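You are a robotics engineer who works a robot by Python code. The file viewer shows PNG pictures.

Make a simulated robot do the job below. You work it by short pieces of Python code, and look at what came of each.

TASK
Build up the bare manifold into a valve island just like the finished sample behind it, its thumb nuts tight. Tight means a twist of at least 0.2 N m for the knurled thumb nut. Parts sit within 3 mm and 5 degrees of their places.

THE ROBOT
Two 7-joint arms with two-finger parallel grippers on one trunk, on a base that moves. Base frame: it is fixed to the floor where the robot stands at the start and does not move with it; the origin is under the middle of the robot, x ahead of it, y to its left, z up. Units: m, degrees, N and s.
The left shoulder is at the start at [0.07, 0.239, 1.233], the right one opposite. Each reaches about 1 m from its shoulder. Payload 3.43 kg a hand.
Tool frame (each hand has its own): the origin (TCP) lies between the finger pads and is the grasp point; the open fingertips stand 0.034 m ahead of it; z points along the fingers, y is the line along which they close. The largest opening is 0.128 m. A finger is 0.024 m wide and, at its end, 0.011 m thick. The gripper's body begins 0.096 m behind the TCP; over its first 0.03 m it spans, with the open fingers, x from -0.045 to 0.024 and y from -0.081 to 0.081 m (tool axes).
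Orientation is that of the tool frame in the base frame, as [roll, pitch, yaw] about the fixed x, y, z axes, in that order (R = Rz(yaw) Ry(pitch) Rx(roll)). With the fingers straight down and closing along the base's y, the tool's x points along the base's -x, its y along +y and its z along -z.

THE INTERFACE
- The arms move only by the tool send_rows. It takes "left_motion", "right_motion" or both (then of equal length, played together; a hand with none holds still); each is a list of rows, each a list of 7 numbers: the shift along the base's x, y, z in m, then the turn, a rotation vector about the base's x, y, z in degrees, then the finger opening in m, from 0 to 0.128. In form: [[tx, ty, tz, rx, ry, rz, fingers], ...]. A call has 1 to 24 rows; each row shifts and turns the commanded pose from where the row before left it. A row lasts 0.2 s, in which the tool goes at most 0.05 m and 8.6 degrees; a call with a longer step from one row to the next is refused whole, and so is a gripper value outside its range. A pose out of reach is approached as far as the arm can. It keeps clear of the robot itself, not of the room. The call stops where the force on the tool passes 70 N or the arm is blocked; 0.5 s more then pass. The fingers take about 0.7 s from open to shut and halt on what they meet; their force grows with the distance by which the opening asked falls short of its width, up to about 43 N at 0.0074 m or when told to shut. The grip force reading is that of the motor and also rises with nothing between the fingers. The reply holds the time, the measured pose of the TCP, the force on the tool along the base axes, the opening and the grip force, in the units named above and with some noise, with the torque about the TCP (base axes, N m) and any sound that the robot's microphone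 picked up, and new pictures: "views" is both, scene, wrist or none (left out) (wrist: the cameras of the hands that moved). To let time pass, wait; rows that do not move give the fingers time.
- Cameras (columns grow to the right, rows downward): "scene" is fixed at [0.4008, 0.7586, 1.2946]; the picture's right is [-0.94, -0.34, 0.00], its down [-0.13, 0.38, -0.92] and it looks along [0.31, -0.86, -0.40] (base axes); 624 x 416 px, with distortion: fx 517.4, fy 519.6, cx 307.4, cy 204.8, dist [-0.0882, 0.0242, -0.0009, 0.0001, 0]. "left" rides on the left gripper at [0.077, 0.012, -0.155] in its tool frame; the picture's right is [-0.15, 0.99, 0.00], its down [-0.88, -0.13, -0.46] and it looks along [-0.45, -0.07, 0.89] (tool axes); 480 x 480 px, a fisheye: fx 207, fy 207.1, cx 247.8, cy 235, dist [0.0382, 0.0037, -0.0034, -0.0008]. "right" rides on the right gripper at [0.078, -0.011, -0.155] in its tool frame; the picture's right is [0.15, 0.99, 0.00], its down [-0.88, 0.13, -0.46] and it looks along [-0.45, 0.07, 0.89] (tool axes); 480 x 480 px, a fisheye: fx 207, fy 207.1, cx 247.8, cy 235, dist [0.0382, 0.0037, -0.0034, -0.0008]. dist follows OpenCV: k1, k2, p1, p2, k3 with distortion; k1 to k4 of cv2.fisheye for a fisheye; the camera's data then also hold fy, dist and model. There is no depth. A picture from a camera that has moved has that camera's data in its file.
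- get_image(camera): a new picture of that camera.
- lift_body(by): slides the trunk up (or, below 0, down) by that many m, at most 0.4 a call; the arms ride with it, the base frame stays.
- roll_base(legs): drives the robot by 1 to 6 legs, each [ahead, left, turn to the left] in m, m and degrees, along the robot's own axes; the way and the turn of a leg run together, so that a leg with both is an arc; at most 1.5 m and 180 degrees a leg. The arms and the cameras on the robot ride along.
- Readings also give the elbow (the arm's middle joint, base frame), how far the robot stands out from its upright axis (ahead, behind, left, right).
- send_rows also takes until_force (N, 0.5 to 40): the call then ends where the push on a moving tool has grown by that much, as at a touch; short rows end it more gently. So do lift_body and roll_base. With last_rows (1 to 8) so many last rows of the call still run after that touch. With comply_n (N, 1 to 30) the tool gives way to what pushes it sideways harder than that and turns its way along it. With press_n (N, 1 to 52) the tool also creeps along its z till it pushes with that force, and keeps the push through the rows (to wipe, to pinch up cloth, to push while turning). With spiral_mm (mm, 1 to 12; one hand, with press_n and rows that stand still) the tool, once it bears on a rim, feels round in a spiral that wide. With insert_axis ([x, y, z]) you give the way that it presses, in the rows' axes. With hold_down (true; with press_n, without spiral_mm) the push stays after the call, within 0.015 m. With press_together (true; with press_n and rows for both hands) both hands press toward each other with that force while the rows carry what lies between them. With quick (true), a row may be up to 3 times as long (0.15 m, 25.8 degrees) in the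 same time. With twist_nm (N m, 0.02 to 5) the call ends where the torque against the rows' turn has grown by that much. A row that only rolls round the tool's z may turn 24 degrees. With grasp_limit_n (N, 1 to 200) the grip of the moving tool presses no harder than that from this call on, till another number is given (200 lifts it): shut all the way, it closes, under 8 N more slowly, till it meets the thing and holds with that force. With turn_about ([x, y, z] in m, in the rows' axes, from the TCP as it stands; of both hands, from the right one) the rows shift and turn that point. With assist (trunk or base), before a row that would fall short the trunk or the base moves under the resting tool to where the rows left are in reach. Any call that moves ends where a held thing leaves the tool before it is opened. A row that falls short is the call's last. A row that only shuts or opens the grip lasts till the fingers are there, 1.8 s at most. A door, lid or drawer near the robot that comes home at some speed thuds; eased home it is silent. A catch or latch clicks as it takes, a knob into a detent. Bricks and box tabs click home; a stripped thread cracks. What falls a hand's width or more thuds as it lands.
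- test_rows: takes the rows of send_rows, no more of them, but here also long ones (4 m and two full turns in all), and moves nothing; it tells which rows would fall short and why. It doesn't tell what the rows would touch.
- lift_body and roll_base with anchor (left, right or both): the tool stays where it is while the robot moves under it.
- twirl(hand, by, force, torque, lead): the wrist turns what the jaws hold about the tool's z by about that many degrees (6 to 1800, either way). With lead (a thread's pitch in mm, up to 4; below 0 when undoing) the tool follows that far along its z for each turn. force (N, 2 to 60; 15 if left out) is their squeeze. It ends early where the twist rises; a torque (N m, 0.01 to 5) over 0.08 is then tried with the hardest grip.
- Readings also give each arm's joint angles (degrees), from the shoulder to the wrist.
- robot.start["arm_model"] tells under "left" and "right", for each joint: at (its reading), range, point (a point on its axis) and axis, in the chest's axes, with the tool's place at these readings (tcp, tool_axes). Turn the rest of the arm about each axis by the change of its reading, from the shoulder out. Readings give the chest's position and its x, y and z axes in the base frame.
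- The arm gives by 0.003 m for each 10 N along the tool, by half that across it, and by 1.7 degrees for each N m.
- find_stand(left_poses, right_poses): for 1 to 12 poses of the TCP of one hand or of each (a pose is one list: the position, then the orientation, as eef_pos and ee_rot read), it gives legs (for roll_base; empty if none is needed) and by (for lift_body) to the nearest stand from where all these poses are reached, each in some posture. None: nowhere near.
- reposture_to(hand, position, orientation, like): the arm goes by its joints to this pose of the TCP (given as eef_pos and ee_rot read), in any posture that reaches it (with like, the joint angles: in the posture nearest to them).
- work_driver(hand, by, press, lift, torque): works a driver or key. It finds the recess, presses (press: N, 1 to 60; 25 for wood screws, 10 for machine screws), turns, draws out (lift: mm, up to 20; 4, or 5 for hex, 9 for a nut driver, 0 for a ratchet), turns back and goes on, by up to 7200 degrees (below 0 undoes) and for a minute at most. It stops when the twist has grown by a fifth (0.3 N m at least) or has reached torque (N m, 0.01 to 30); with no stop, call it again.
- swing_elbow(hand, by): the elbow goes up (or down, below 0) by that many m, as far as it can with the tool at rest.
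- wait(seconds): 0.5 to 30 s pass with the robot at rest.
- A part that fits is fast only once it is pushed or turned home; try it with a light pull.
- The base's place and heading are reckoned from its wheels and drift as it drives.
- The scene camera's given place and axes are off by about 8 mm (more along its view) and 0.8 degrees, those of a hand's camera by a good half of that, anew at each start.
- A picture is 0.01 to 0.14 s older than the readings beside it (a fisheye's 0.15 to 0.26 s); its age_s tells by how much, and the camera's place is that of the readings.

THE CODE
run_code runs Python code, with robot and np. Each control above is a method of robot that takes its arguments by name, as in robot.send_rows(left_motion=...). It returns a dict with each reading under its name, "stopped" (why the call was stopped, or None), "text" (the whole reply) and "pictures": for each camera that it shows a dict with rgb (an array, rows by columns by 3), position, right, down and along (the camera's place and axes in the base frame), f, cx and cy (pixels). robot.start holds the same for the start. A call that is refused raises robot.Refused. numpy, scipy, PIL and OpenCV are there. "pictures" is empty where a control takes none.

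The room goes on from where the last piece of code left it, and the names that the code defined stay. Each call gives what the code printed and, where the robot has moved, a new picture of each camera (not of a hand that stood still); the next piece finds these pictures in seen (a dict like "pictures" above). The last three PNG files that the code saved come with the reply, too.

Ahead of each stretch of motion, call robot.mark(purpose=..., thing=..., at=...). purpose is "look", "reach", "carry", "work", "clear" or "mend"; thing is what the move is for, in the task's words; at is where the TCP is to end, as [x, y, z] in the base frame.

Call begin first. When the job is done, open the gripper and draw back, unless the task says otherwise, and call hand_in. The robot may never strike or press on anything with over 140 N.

Request:
begin()

```text
The code runs in /workdir/runs/start0.
t: 0.0
left_eef_pos: [0.5983, 0.0657, 1.1067]
left_ee_rot: [179.8, 0.0, -179.9]
left_wrist_force: [-0.3, 0.2, -0.4]
left_ft_torque: [-0.01, 0.0, 0.03]
left_opening: 0.1282
left_grasp_force: 0.1
left_joint angles: [100.8, 23.3, -88.1, 96.4, -79.6, 95.0, -106.2]
left_elbow: [0.469, 0.3787, 1.3082]
right_eef_pos: [0.438, -0.288, 1.2313]
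right_ee_rot: [180.0, -0.1, 180.0]
right_wrist_force: [-0.1, 0.6, 0.8]
right_ft_torque: [0.01, -0.01, -0.04]
right_opening: 0.1279
right_grasp_force: 0.1
right_joint angles: [103.9, 54.0, -64.7, 122.2, -61.5, 115.1, -103.5]
right_elbow: [0.3314, -0.5673, 1.3123]
trunk travel left (down, up): [-0.713, 0.227]
robot x, y, heading: [0.0043, 0.0027, 0.1]
stands out: [0.647, 0.299, 0.444, 0.649]
chest position: [0.0057, -0.0002, 1.2326]
chest axes: [[1.0, 0.0, -0.0041], [0.0, 1.0, 0.0009], [0.0041, -0.0009, 1.0]]
at 0 s; pictures: scene, right, left
```

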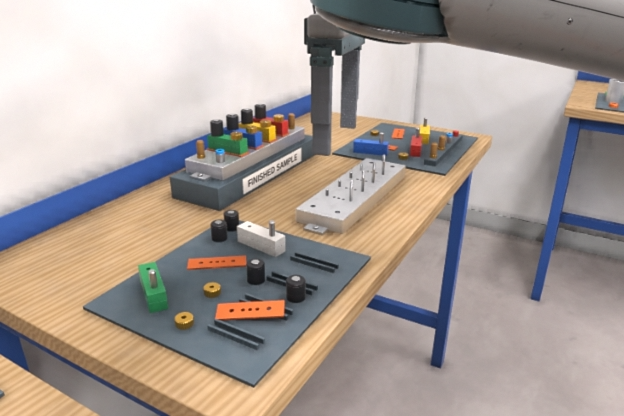

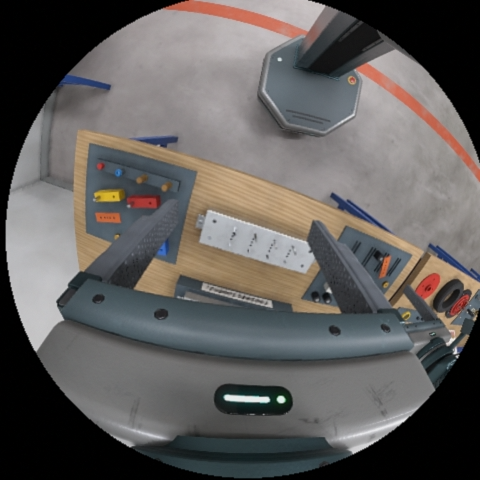

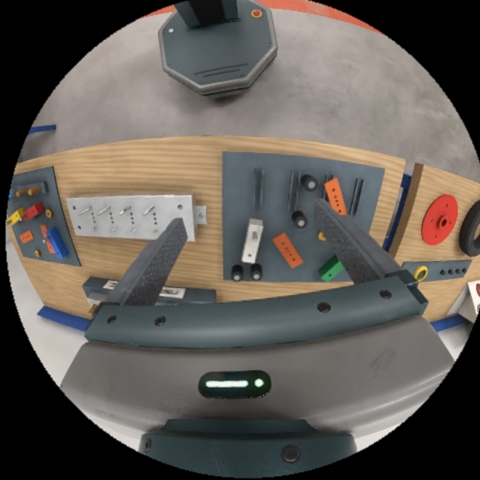

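```python
import cv2, os, json
from PIL import Image
s=robot.start
print(s.keys())
for k,p in s['pictures'].items():
    print(k,{a:(b if a!='rgb' else b.shape) for a,b in p.items()})
print(s['arm_model'])
def crop(p,x0,y0,x1,y1,sc,name):
    im=p['rgb'][y0:y1,x0:x1]
    im=cv2.resize(im,None,fx=sc,fy=sc,interpolation=cv2.INTER_CUBIC)
    Image.fromarray(im).save(name)
P=s['pictures']
crop(P['scene'],160,90,330,220,7,'a.png')
crop(P['scene'],280,100,500,245,6,'b.png')
crop(P['scene'],70,190,380,400,4,'c.png')
print(os.getcwd())
```

```text
dict_keys(['stopped', 'text', 't', 'left_eef_pos', 'left_ee_rot', 'left_wrist_force', 'left_ft_torque', 'left_opening', 'left_grasp_force', 'left_joint angles', 'left_elbow', 'right_eef_pos', 'right_ee_rot', 'right_wrist_force', 'right_ft_torque', 'right_opening', 'right_grasp_force', 'right_joint angles', 'right_elbow', 'trunk travel left (down, up)', 'robot x, y, heading', 'stands out', 'chest position', 'chest axes', 'pictures', 'arm_model'])
scene {'position': array([0.4008, 0.7586, 1.2946]), 'right': array([-0.9414, -0.3372,  0.    ]), 'down': array([-0.1343,  0.3751, -0.9172]), 'along': array([ 0.3093, -0.8635, -0.3984]), 'f': 517.4, 'cx': 307.4, 'cy': 204.8, 'fy': 519.6, 'dist': array([-0.0882,  0.0242, -0.0009,  0.0001,  0.    ]), 'model': 'radial', 'age_s': 0.105, 'rgb': (416, 624, 3)}
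right {'position': array([ 0.3587, -0.2991,  1.3863]), 'right': array([-0.1464,  0.9893,  0.0029]), 'down': array([0.8811, 0.1291, 0.4548]), 'along': array([ 0.4496,  0.0691, -0.8905]), 'f': 207.0, 'cx': 247.8, 'cy': 235.0, 'fy': 207.1, 'dist': array([ 0.0382,  0.0037, -0.0034, -0.0008]), 'model': 'fisheye', 'age_s': 0.204, 'rgb': (480, 480, 3)}
left {'position': array([0.522 , 0.077 , 1.2627]), 'right': array([0.1443, 0.9895, 0.0011]), 'down': array([ 0.8814, -0.1291,  0.4544]), 'along': array([ 0.4498, -0.0646, -0.8908]), 'f': 207.0, 'cx': 247.8, 'cy': 235.0, 'fy': 207.1, 'dist': array([ 0.0382,  0.0037, -0.0034, -0.0008]), 'model': 'fisheye', 'age_s': 0.197, 'rgb': (480, 480, 3)}
{'left': {'at': [100.79, 23.27, -88.06, 96.36, -79.61, 94.96, -106.22], 'range': [[-66.0, 170.0], [-23.0, 147.0], [-147.0, 147.0], [2.0, 144.0], [-164.0, 164.0], [-115.0, 115.0], [-172.0, 172.0]], 'point': [[0.0649, 0.1644, 0.0005], [0.0649, 0.2406, 0.0004], [0.1808, 0.2914, 0.0229], [0.4637, 0.3799, 0.0791], [0.5243, 0.2865, 0.0948], [0.5881, 0.0676, 0.1153], [0.5886, 0.0676, 0.0603]], 'axis': [[0.0, -1.0, 0.0009], [-0.1913, 0.0009, 0.9815], [-0.9017, -0.3952, -0.1754], [0.2043, -0.032, -0.9784], [-0.2789, 0.9562, -0.0895], [0.9598, 0.2806, 0.0069], [-0.0075, 0.0009, 1.0]], 'slides': [False, False, False, False, False, False, False], 'tcp': [0.5899, 0.0674, -0.1207], 'tool_axes': [[-1.0, -0.0013, -0.0075], [-0.0013, 1.0, -0.0009], [0.0075, -0.0009, -1.0]]}, 'right': {'at': [103.91, 54.04, -64.7, 122.17, -61.54, 115.1, -103.53], 'range': [[-66.0, 170.0], [-23.0, 147.0], [-147.0, 147.0], [2.0, 144.0], [-164.0, 164.0], [-115.0, 115.0], [-172.0, 172.0]], 'point': [[0.0649, -0.1621, 0.0008], [0.0649, -0.2383, 0.0009], [0.1381, -0.3423, 0.0194], [0.3287, -0.5676, 0.082], [0.3774, -0.4859, 0.1421],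 [0.4252, -0.2843, 0.2394], [0.4256, -0.2843, 0.1844]], 'axis': [[0.0, -1.0, 0.0009], [0.2444, -0.0009, -0.9697], [0.5695, -0.8092, 0.1443], [-0.5564, -0.2503, 0.7923], [0.209, 0.8808, 0.425], [-0.9722, 0.2341, -0.0072], [0.0072, -0.0009, -1.0]], 'slides': [False, False, False, False, False, False, False], 'tcp': [0.4269, -0.2845, 0.0034], 'tool_axes': [[-1.0, 0.0002, -0.0072], [0.0002, 1.0, -0.0009], [0.0072, -0.0009, -1.0]]}}
/workdir/runs/start0
at 0 s; pictures: a.png, b.png, c.png
```

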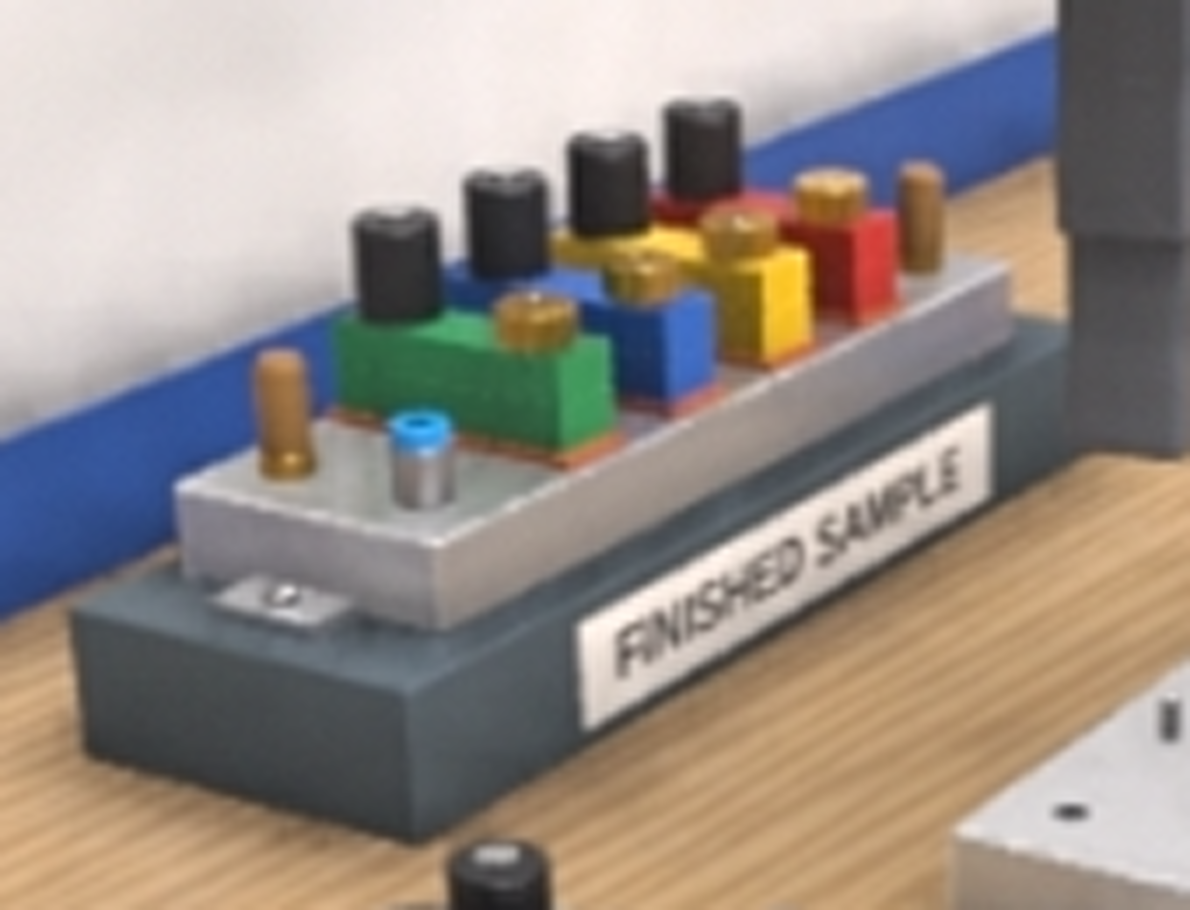

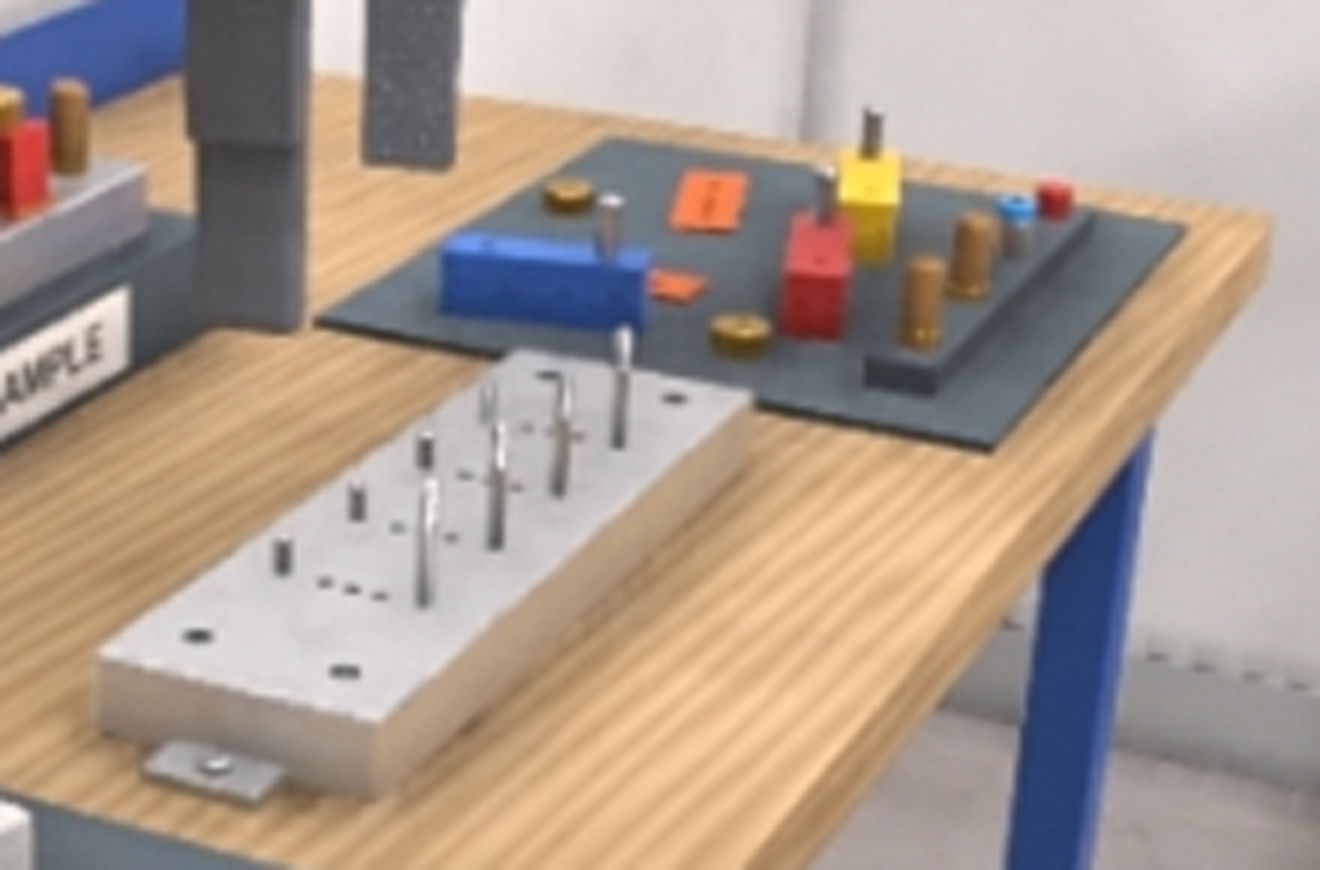

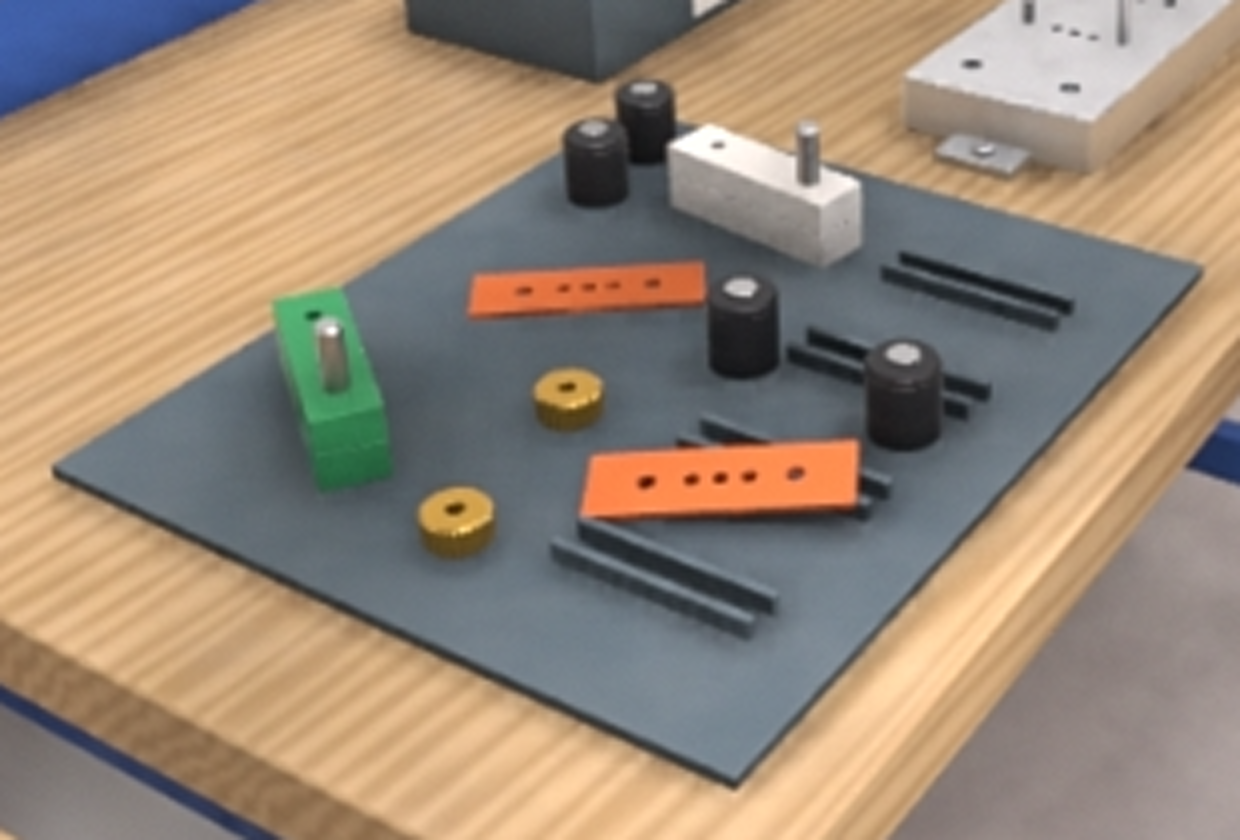

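```python
from scipy.spatial.transform import Rotation as Rot
from scipy.optimize import least_squares
import pickle, time
np.set_printoptions(precision=4,suppress=True,linewidth=160)
def snap(cam,n=6):
    ims=[];ps=[]
    for i in range(n):
        r=robot.get_image(camera=cam)
        p=r['pictures'][cam]; ims.append(p['rgb'].astype(np.float32)); ps.append(p)
    q=dict(ps[-1]); q['rgb']=np.clip(np.mean(ims,0)+.5,0,255).astype(np.uint8)
    for k in ['position','right','down','along']:
        q[k]=np.mean([x[k] for x in ps],0)
    q['reply']={k:v for k,v in r.items() if k!='pictures'}
    return q
t0=time.time()
S0=snap('scene',8);L0=snap('left');R0=snap('right')
print(time.time()-t0, L0['reply'])
print(L0['position'],R0['position'])
crop(L0,0,140,220,320,6,'a.png')
crop(L0,200,130,420,320,6,'b.png')
crop(R0,70,130,330,320,5,'c.png')
```

```text
11.29473328590393 {'stopped': None, 'text': 'taken', 'taken': ''}
[0.522  0.077  1.2627] [ 0.3587 -0.2991  1.3863]
at 0 s; pictures: a.png, b.png, c.png
```

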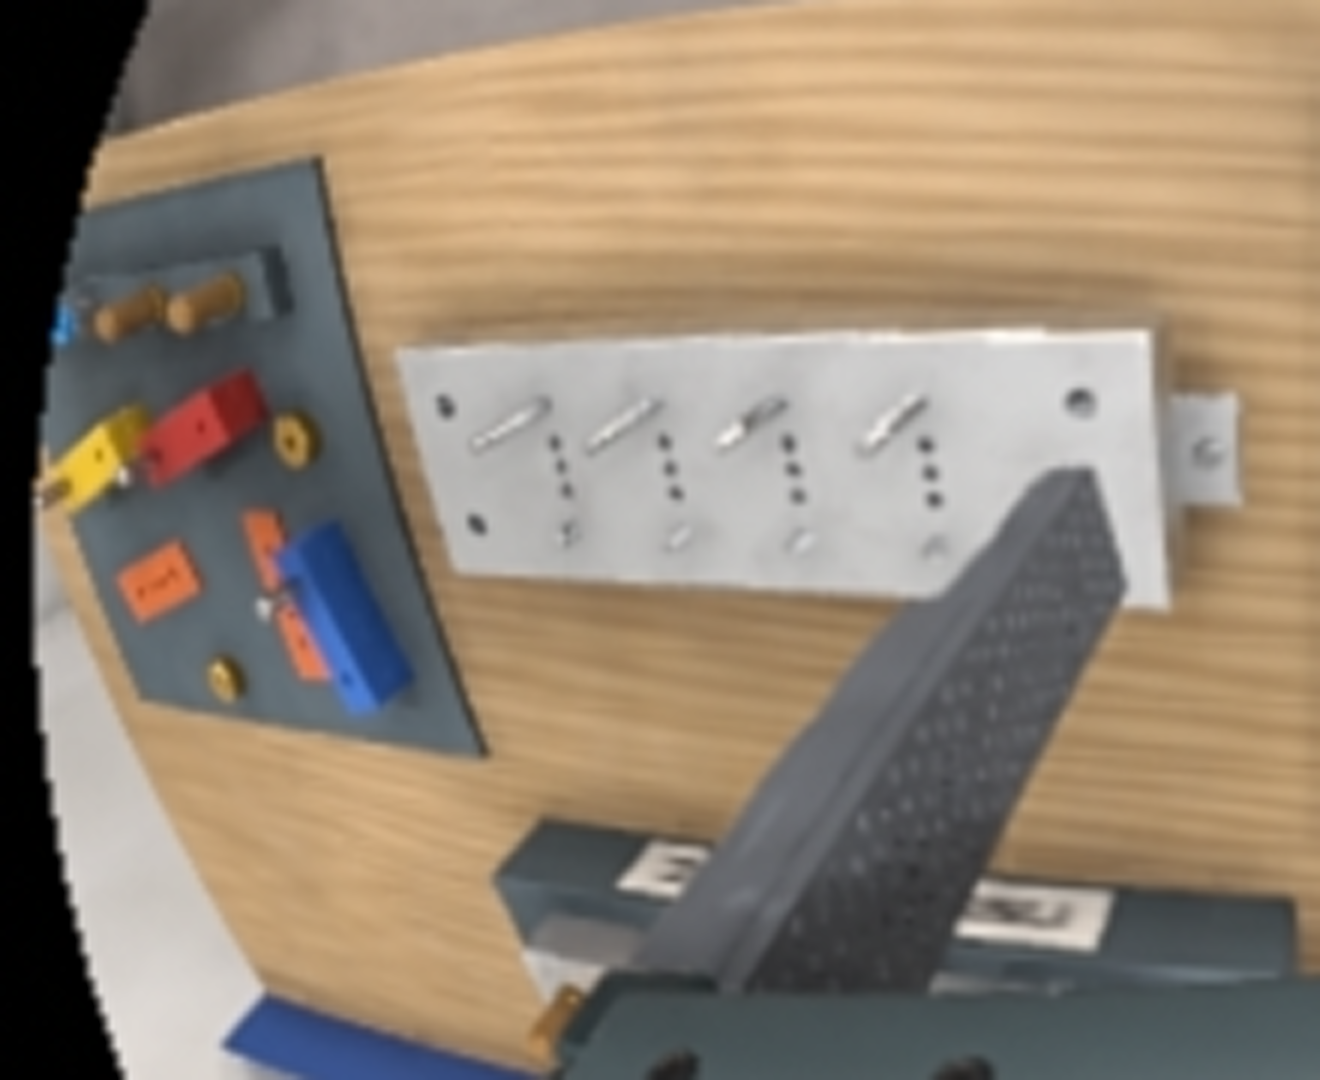

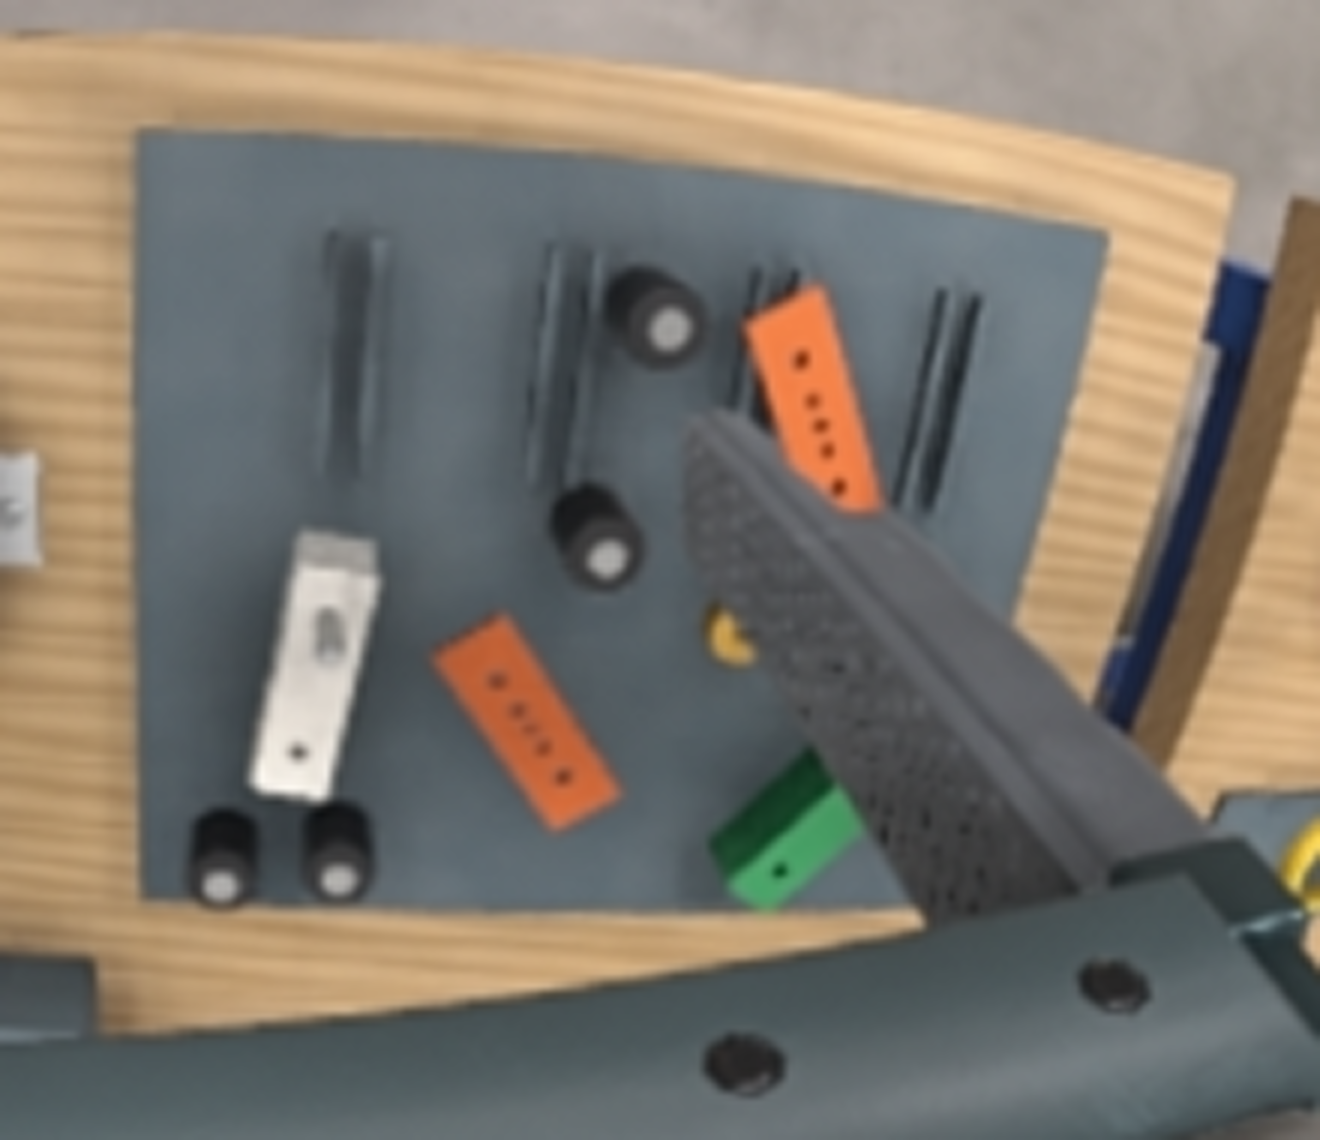

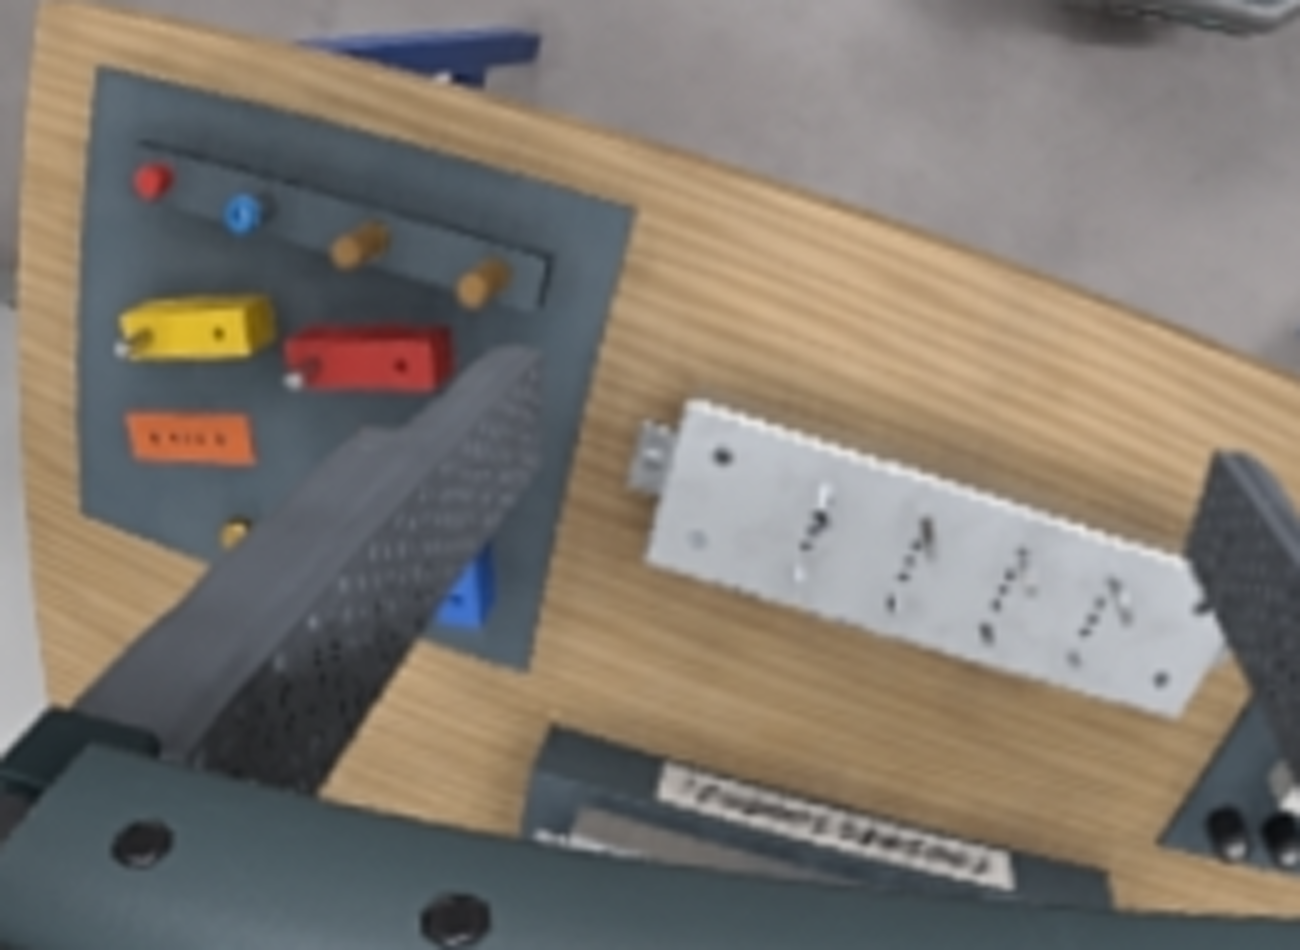

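```python
lib=r'''
import numpy as np, cv2
from PIL import Image
from scipy.spatial.transform import Rotation as Rot
from scipy.optimize import least_squares
CAL={'scene':np.zeros(6),'left':np.zeros(6),'right':np.zeros(6)}   # shift (cam axes), rotvec (cam axes)
def campose(p,cal=None):
    R=np.stack([p['right'],p['down'],p['along']],1)
    U,_,Vt=np.linalg.svd(R);R=U@Vt
    c=CAL[p['cam']] if cal is None else cal
    return np.array(p['position'])+R@c[:3], R@Rot.from_rotvec(c[3:6]).as_matrix()
def projc(p,Q):
    Q=np.asarray(Q,float);d=p['dist']
    if p['model']=='fisheye':
        r=np.hypot(Q[...,0],Q[...,1])+1e-12;th=np.arctan2(r,Q[...,2]);t2=th*th
        td=th*(1+t2*(d[0]+t2*(d[1]+t2*(d[2]+t2*d[3]))))
        x=Q[...,0]/r*td;y=Q[...,1]/r*td
    else:
        a=Q[...,0]/Q[...,2];b=Q[...,1]/Q[...,2];r2=a*a+b*b
        k=1+r2*(d[0]+r2*(d[1]+r2*d[4]))
        x=a*k+2*d[2]*a*b+d[3]*(r2+2*a*a);y=b*k+d[2]*(r2+2*b*b)+2*d[3]*a*b
    return np.stack([p['f']*x+p['cx'],p['fy']*y+p['cy']],-1)
def proj(p,X,cal=None):
    c,R=campose(p,cal)
    return projc(p,(np.asarray(X,float)-c)@R)
def rayc(p,uv):
    uv=np.asarray(uv,float);d=p['dist']
    x=(uv[...,0]-p['cx'])/p['f'];y=(uv[...,1]-p['cy'])/p['fy']
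    if p['model']=='fisheye':
        td=np.hypot(x,y)+1e-12;th=td.copy()
        for i in range(30):
            t2=th*th;th=td/(1+t2*(d[0]+t2*(d[1]+t2*(d[2]+t2*d[3]))))
        return np.stack([x/td*np.sin(th),y/td*np.sin(th),np.cos(th)],-1)
    a,b=x,y
    for i in range(30):
        r2=a*a+b*b;k=1+r2*(d[0]+r2*(d[1]+r2*d[4]))
        a,b=(x-2*d[2]*a*b-d[3]*(r2+2*a*a))/k,(y-d[2]*(r2+2*b*b)-2*d[3]*a*b)/k
    v=np.stack([a,b,np.ones_like(a)],-1);return v/np.linalg.norm(v,axis=-1,keepdims=True)
def ray(p,uv):
    c,R=campose(p);return c,rayc(p,uv)@R.T
def onz(p,uv,z):
    c,d=ray(p,uv);return c+d*((z-c[2])/d[...,2])[...,None]
def tri(obs):
    A=np.zeros((3,3));b=np.zeros(3)
    for p,uv in obs:
        c,d=ray(p,uv);M=np.eye(3)-np.outer(d,d);A+=M;b+=M@c
    X=np.linalg.solve(A,b)
    r=least_squares(lambda X:np.concatenate([proj(p,X)-uv for p,uv in obs]),X)
    return r.x,r.fun
def cp(x0,y0,sc):
    return lambda u,v:np.array([x0+(u+.5)/sc-.5,y0+(v+.5)/sc-.5])
def save(im,name): Image.fromarray(np.clip(im,0,255).astype(np.uint8)).save(name)
def ortho(p,cx,cy,z,half,res=None,grid=0.01,size=900,gamma=1.0,halfy=None):
    # top view: up = +x, left = +y
    if halfy is None: halfy=half
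    if res is None: res=2*max(half,halfy)/size
    n=int(round(2*half/res));m=int(round(2*halfy/res))
    xs=cx+half-(np.arange(n)+.5)*res;ys=cy+halfy-(np.arange(m)+.5)*res
    X=np.stack([*np.meshgrid(xs,ys,indexing='ij'),np.full((n,m),z)],-1)
    uv=proj(p,X).astype(np.float32)
    im=cv2.remap(p['rgb'],uv[...,0],uv[...,1],cv2.INTER_CUBIC)
    if gamma!=1: im=(255*(im/255.)**gamma).astype(np.uint8)
    if grid:
        ov=im.copy()
        gx=np.arange(np.ceil((cx-half)/grid),np.floor((cx+half)/grid)+1)*grid
        gy=np.arange(np.ceil((cy-halfy)/grid),np.floor((cy+halfy)/grid)+1)*grid
        for x in gx:
            r=int(round((cx+half-x)/res-.5));cv2.line(ov,(0,r),(m,r),(0,255,255),1)
        for y in gy:
            c=int(round((cy+halfy-y)/res-.5));cv2.line(ov,(c,0),(c,n),(0,255,255),1)
        im=cv2.addWeighted(im,.75,ov,.25,0)
        for x in gx:
            r=int(round((cx+half-x)/res-.5));cv2.putText(im,'%d'%round(x*1000),(2,r-2),0,.4,(255,255,0),1)
        for y in gy:
            c=int(round((cy+halfy-y)/res-.5));cv2.putText(im,'%d'%round(y*1000),(c+2,12),0,.4,(255,255,0),1)
    return im
'''
open('lib.py','w').write(lib);exec(lib)
S0['cam']='scene';L0['cam']='left';R0['cam']='right'
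sb=cp(280,100,6);sa=cp(160,90,7);sc_=cp(70,190,4);la=cp(0,140,6);lb=cp(200,130,6);rc=cp(70,130,5)
OBS={
'm_nr':[(S0,sb(755,394)),(L0,la(397,349)),(R0,rc(689,399))],
'm_fr':[(S0,sb(512,352)),(L0,la(455,572)),(R0,rc(646,560))],
'm_nl':[(S0,sb(381,724)),(L0,la(1149,331))],
'm_fl':[(S0,sb(97,655)),(L0,la(1170,608)),(R0,rc(1180,717))],
'p_nr':[(S0,sb(675,398)),(L0,la(445,406)),(R0,rc(723,456))],
'p_fr':[(S0,sb(548,375)),(L0,la(477,524)),(R0,rc(698,540))],
'p_nl':[(S0,sb(345,671)),(L0,la(1081,402)),(R0,rc(1202,606))],
'p_fl':[(S0,sb(198,636)),(R0,rc(1161,679))],
'matL_nr':[(S0,sc_(1203,266)),(L0,lb(138,130))],
'matL_nl':[(S0,sc_(735,779)),(L0,lb(1109,234))],
'matR_nl':[(S0,sb(995,444)),(L0,la(318,157)),(R0,rc(636,209))],
'matR_fl':[(S0,sb(316,318)),(L0,la(485,756)),(R0,rc(527,671))],
'matR_nr':[(S0,sb(1186,227)),(R0,rc(99,66))],
'matR_fr':[(S0,sb(610,138)),(L0,la(141,699)),(R0,rc(81,514))],
'coilA':[(S0,sc_(903,353)),(L0,lb(671,328))],
'coilB':[(S0,sc_(742,288)),(L0,lb(606,558))],
'coilC':[(S0,sc_(594,129)),(L0,lb(338,877))],
'coilD':[(S0,sc_(644,89)),(L0,lb(220,885)),(R0,rc(1236,849))],
'wh_hole':[(S0,sc_(718,145)),(L0,lb(298,751))],
'gr_hole':[(S0,sc_(313,315)),(L0,lb(780,871))],
'g1_a':[(S0,sc_(796,473)),(L0,lb(801,359))],
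'g1_b':[(S0,sc_(646,482)),(L0,lb(839,487))],
'g2_a':[(S0,sc_(653,283)),(L0,lb(497,680))],
'g2_b':[(S0,sc_(524,291)),(L0,lb(563,777))],
'red_hole':[(S0,sb(815,260)),(L0,la(202,430)),(R0,rc(401,366))],
'yel_hole':[(S0,sb(868,192)),(L0,la(99,457)),(R0,rc(219,333))],
'blu_hole':[(S0,sb(489,243)),(L0,la(346,679)),(R0,rc(457,600))],
}
for k,o in OBS.items():
    X,r=tri(o);print(k,X,np.round(r,1))
```

```text
m_nr [ 0.5551 -0.3686  0.899 ] [ 4.7  4.1 -2.3  4.1  1.4  2.9]
m_fr [ 0.6541 -0.3884  0.8978] [ 4.9  4.1 -1.2  4.3  0.8  3. ]
m_nl [ 0.613  -0.0379  0.9066] [3.5 0.9 1.3 3.6]
m_fl [ 0.7118 -0.0625  0.8995] [ 3.1  2.9 -0.7  3.9  1.6  1.5]
p_nr [ 0.5828 -0.3488  0.9011] [ 4.5  3.9 -2.   4.   1.3  2.7]
p_fr [ 0.6342 -0.3591  0.9004] [ 4.4  4.1 -1.7  4.2  1.1  2.6]
p_nl [ 0.6334 -0.0723  0.9016] [ 3.8  3.  -1.   4.   2.   2.1]
p_fl [ 0.6905 -0.0879  0.9018] [ 1.6  1.3 -0.3  3.2]
matL_nr [0.5476 0.0304 0.8842] [3.2 0.4 1.2 3.4]
matL_nl [0.6088 0.3552 0.8778] [1.2 0.5 0.6 2.3]
matR_nl [ 0.4664 -0.4064  0.878 ] [ 4.7  3.6 -2.9  3.5  1.5  3.3]
matR_fl [ 0.7608 -0.468   0.8746] [ 4.   4.4 -1.6  4.4  0.7  2.8]
matR_nr [ 0.4081 -0.7301  0.8878] [ 4.9  1.3 -0.1  5.1]
matR_fr [ 0.699  -0.8013  0.8765] [ 4.9  4.3 -1.5  4.1  0.3  3.5]
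coilA [0.6225 0.1784 0.9124] [2.7 1.  1.  3.5]
coilB [0.6953 0.1555 0.9113] [2.4 1.4 0.9 3.4]
coilC [0.8111 0.0552 0.911 ] [2.6 2.1 1.  4.1]
coilD [0.811  0.0085 0.908 ] [ 2.7  3.  -0.4  4.3  1.5  1.3]
wh_hole [0.7548 0.0485 0.91  ] [2.9 2.  1.  4.1]
gr_hole [0.8384 0.2238 0.9083] [1.5 1.4 0.9 3.2]
g1_a [0.643  0.2288 0.8905] [2.1 0.9 0.9 3.3]
g1_b [0.6914 0.2457 0.8861] [1.9 1.  0.9 3.1]
g2_a [0.7517 0.1207 0.8835] [2.3 1.5 0.9 3.6]
g2_b [0.7981 0.1434 0.8828] [2.  1.5 0.9 3.4]
red_hole [ 0.5547 -0.5239  0.9071] [ 5.1  4.1 -2.2  3.5  0.8  3.6]
yel_hole [ 0.5464 -0.6368  0.9083] [ 5.3  3.8 -1.8  3.5  0.7  3.6]
blu_hole [ 0.6921 -0.4988  0.9066] [ 4.4  4.3 -1.5  4.3  0.6  2.7]
at 0 s; pictures: none, as the robot has not moved
```

```python
def bundle(OBS,sig=0.4,verbose=True):
    names=list(OBS);X0=np.array([tri(OBS[k])[0] for k in names])
    cams=['scene','left','right']
    pri={'scene':np.array([.005,.005,.008]+[np.radians(.6)]*3),'left':np.array([.003,.003,.004]+[np.radians(.35)]*3),'right':np.array([.003,.003,.004]+[np.radians(.35)]*3)}
    def f(x):
        cal={c:x[6*i:6*i+6] for i,c in enumerate(cams)}
        r=[cal[c]/pri[c] for c in cams]
        for j,k in enumerate(names):
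            for p,uv in OBS[k]:
                r.append((proj(p,x[18+3*j:21+3*j],cal[p['cam']])-uv)/sig)
        return np.concatenate(r)
    r=least_squares(f,np.concatenate([np.concatenate([CAL[c] for c in cams]),X0.ravel()]),x_scale=0.001)
    C=np.linalg.inv(r.jac.T@r.jac);sd=np.sqrt(np.diag(C))
    for i,c in enumerate(cams):
        CAL[c]=r.x[6*i:6*i+6].copy();print(c,CAL[c][:3]*1000,np.degrees(CAL[c][3:]),'sd',sd[6*i:6*i+3]*1000,np.degrees(sd[6*i+3:6*i+6]))
    PT={}
    for j,k in enumerate(names):
        PT[k],e=tri(OBS[k])
        if verbose: print(k,PT[k],np.round(sd[18+3*j:21+3*j]*1000,1),np.round(e,1))
    return PT
PT=bundle(OBS)
save(ortho(S0,0.72,0.16,0.882,0.2,grid=0.02),'a.png')
save(ortho(L0,0.72,0.16,0.882,0.2,grid=0.02),'b.png')
save(ortho(R0,0.6,-0.6,0.882,0.22,grid=0.02),'c.png')
```

```text
scene [-1.2023 -0.4465 -3.3489] [-0.6883  0.7751  0.4663] sd [3.4655 3.8373 6.3208] [0.2365 0.2109 0.3206]
left [-1.1292  0.136  -0.733 ] [-0.1784 -0.2897 -0.15  ] sd [2.4016 2.3085 2.7558] [0.2786 0.2286 0.1996]
right [ 0.6152 -0.3158  1.2397] [ 0.1058  0.2044 -0.3358] sd [2.7066 2.5451 3.1534] [0.2665 0.2598 0.21  ]
m_nr [ 0.5493 -0.3712  0.8922] [3.2 3.8 4.6] [-0.   0.1 -0.2  0.1  0.1 -0.1]
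m_fr [ 0.6477 -0.3893  0.8926] [3.6 4.  4.7] [ 0.5 -0.   0.4  0.2 -0.2  0.3]
m_nl [ 0.61   -0.0473  0.8922] [3.  2.9 4.2] [-0.1 -0.  -0.  -0.1]
m_fl [ 0.7069 -0.0647  0.8935] [3.4 3.  4.3] [-0.3 -0.2  0.  -0.3 -0.1 -0.2]
p_nr [ 0.577  -0.3509  0.8948] [3.3 3.7 4.6] [-0.1 -0.1  0.  -0.   0.  -0.1]
p_fr [ 0.6281 -0.3604  0.8949] [3.4 3.8 4.6] [ 0.  -0.   0.   0.1  0.  -0.1]
p_nl [ 0.6289 -0.0752  0.8943] [3.1 2.9 4.1] [ 0.1  0.1 -0.  -0.  -0.   0.2]
p_fl [ 0.6801 -0.0853  0.8946] [3.3 3.1 4.2] [-0.1 -0.1  0.  -0.1]
matL_nr [0.5428 0.0239 0.8695] [2.9 2.9 4.2] [0.2 0.  0.1 0.2]
matL_nl [0.6058 0.3554 0.8695] [3.1 4.  4.1] [-0.  -0.  -0.  -0.1]
matR_nl [ 0.46   -0.4109  0.8685] [3.2 4.  5. ] [-0.2  0.1 -0.2 -0.1  0.  -0. ]
matR_fl [ 0.7523 -0.4666  0.8704] [4.3 4.8 5.2] [-0.   0.3 -0.4  0.2  0.1  0.1]
matR_nr [ 0.3976 -0.7445  0.8676] [3.9 8.  6.6] [ 0.1  0.  -0.   0.1]
matR_fr [ 0.6902 -0.7997  0.8705] [5.  8.7 6.6] [ 0.1  0.   0.   0.1  0.  -0.1]
coilA [0.619  0.1764 0.9033] [3.  3.2 3.9] [0.1 0.  0.  0.1]
coilB [0.6922 0.1525 0.9028] [3.2 3.1 4. ] [-0.1 -0.1 -0.  -0.2]
coilC [0.8073 0.0507 0.9034] [3.9 3.1 4.3] [0.1 0.1 0.  0.1]
coilD [0.8051 0.0069 0.9033] [3.9 3.1 4.3] [ 0.1  0.1 -0.1  0.2  0.1  0.1]
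wh_hole [0.7517 0.0438 0.9014] [3.6 3.  4.2] [0.  0.  0.  0.1]
gr_hole [0.8351 0.2205 0.9015] [4.  3.6 4.3] [-0. -0. -0. -0.]
g1_a [0.6396 0.2272 0.8816] [3.1 3.4 4. ] [0.1 0.  0.  0.1]
g1_b [0.6884 0.2438 0.8777] [3.3 3.5 4.1] [0. 0. 0. 0.]
g2_a [0.7486 0.1169 0.8746] [3.6 3.2 4.3] [-0.1 -0.1 -0.  -0.1]
g2_b [0.7948 0.1396 0.8747] [3.8 3.3 4.4] [-0.1 -0.1 -0.  -0.1]
red_hole [ 0.5487 -0.5267  0.9   ] [3.5 5.  5.2] [-0.1 -0.  -0.  -0.3 -0.1  0.2]
yel_hole [ 0.5403 -0.641   0.9001] [3.8 6.3 5.7] [-0.1 -0.2  0.3 -0.2 -0.1 -0. ]
blu_hole [ 0.6847 -0.4979  0.9022] [4.  4.8 5. ] [-0.1 -0.  -0.1  0.1  0.1 -0.2]
at 0 s; pictures: a.png, b.png, c.png
```

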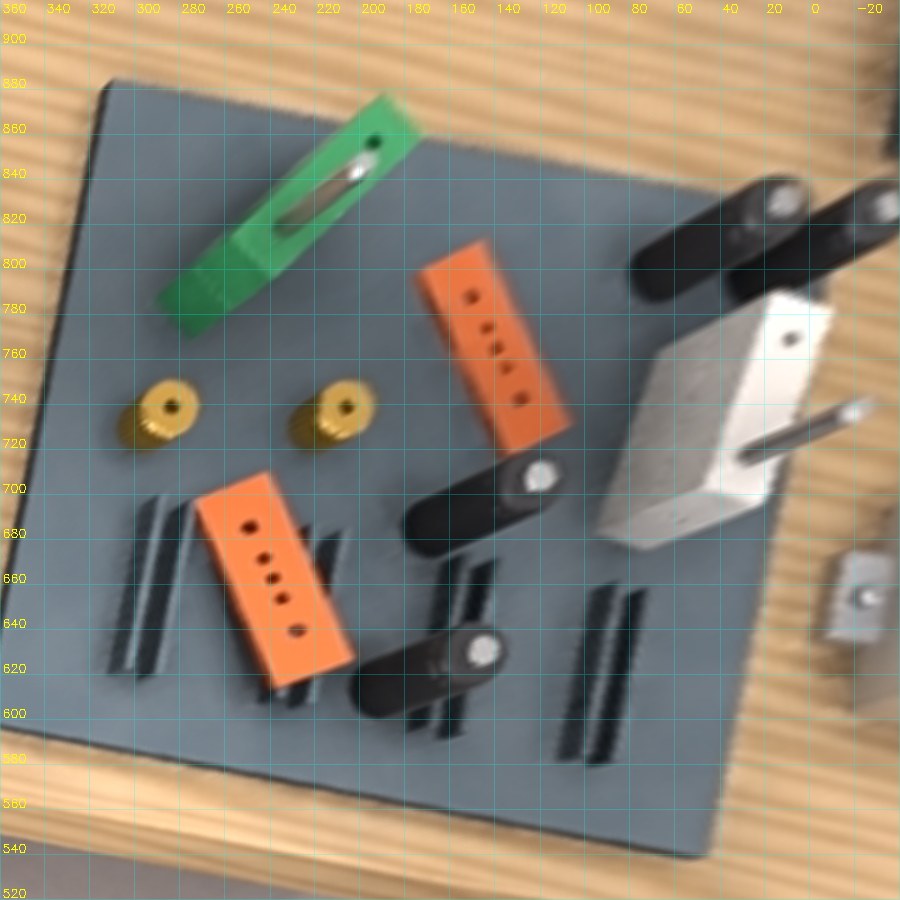

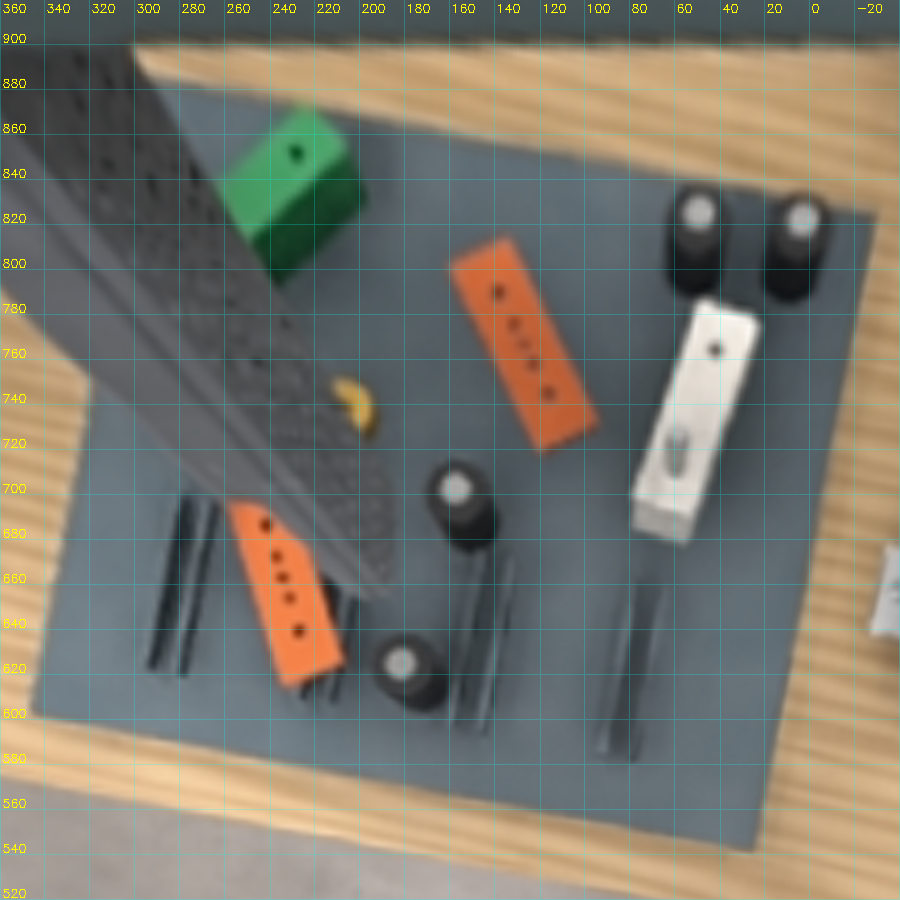

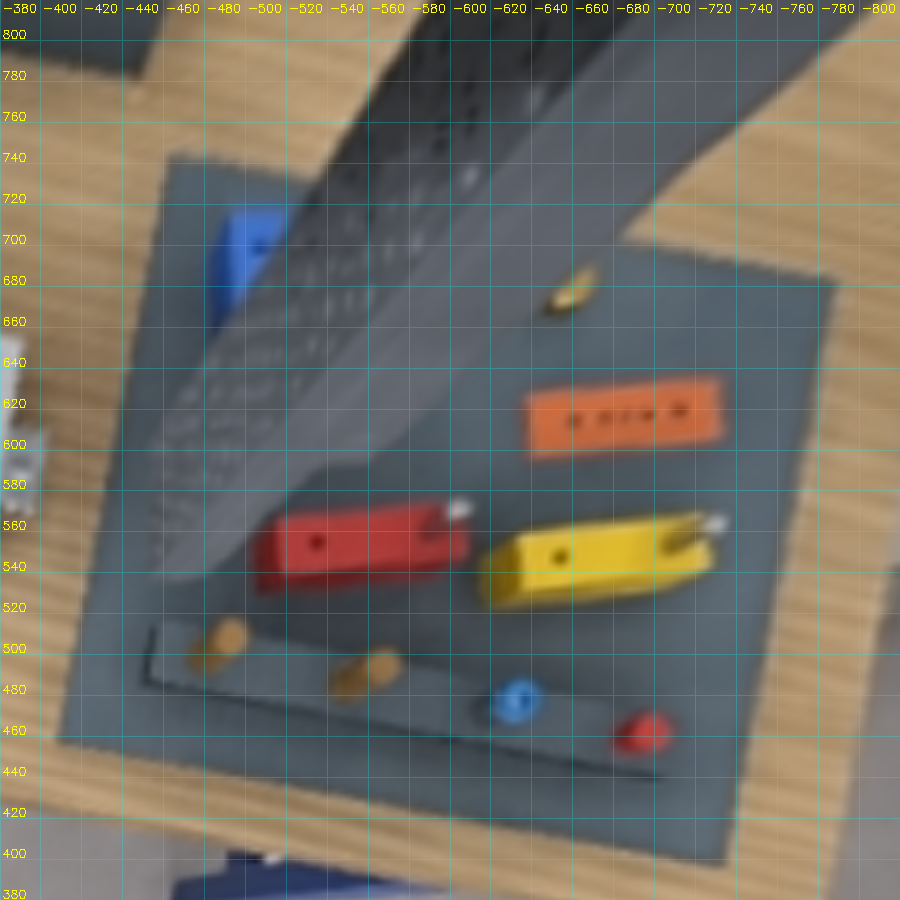

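```python
for nm,uv in dict(s1=(423,605),s2=(495,547),s3=(559,495),s4=(618,447),d1=(283,573),d2=(358,518),d3=(426,468),d4=(489,422)).items():
    print(nm,onz(S0,sb(*uv),0.8945))
print('stud tops',tri([(S0,sb(431,470)),(L0,la(865,448))]),tri([(S0,sb(626,327)),(L0,la(475,445)),(R0,rc(820,522))]))
print('base',[onz(R0,np.array(uv),0.2) for uv in [(290,132),(325,135),(356,118),(361,85),(259,95)]])
def hr(head): return [180,0,(head+360)%360-180]
Lp=[[0.815,0.24,0.915]+hr(139),[0.805,0.007,0.92]+hr(80),[0.64,-0.31,0.99]+hr(-10.7),[0.77,0.128,0.904]+hr(26)]
Rp=[[0.66,-0.5,0.915]+hr(-175),[0.61,-0.68,0.904]+hr(-85),[0.46,-0.69,0.92]+hr(-10),[0.68,-0.085,0.94]+hr(-10)]
r=robot.find_stand(left_poses=Lp,right_poses=Rp);print(r)
crop(S0,290,0,380,170,6,'a.png')
crop(S0,330,105,480,180,9,'b.png')
```

```text
s1 [ 0.6188 -0.1314  0.8945]
s2 [ 0.608  -0.1861  0.8945]
s3 [ 0.5976 -0.2394  0.8945]
s4 [ 0.5872 -0.2927  0.8945]
d1 [ 0.6692 -0.1421  0.8945]
d2 [ 0.6587 -0.1963  0.8945]
d3 [ 0.6483 -0.2498  0.8945]
d4 [ 0.6379 -0.3031  0.8945]
stud tops (array([ 0.6169, -0.1284,  0.9422]), array([0.0637, 0.0151, 0.0236, 0.0582])) (array([ 0.587 , -0.2958,  0.9378]), array([ 0.1289,  0.6934, -0.6821,  0.1405,  0.238 ,  0.441 ]))
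base [array([ 0.2899, -0.0699,  0.2   ]), array([0.2592, 0.1331, 0.2   ]), array([0.1061, 0.302 , 0.2   ]), array([-0.1027,  0.2941,  0.2   ]), array([ 0.1182, -0.2713,  0.2   ])]
{'stopped': None, 'text': 'legs: [[0.15, -0.15, 0.0]]\nby: 0.0', 'legs': [[0.15, -0.15, 0.0]], 'by': 0.0, 'pictures': {}}
at 0 s; pictures: scene, a.png, b.png
```

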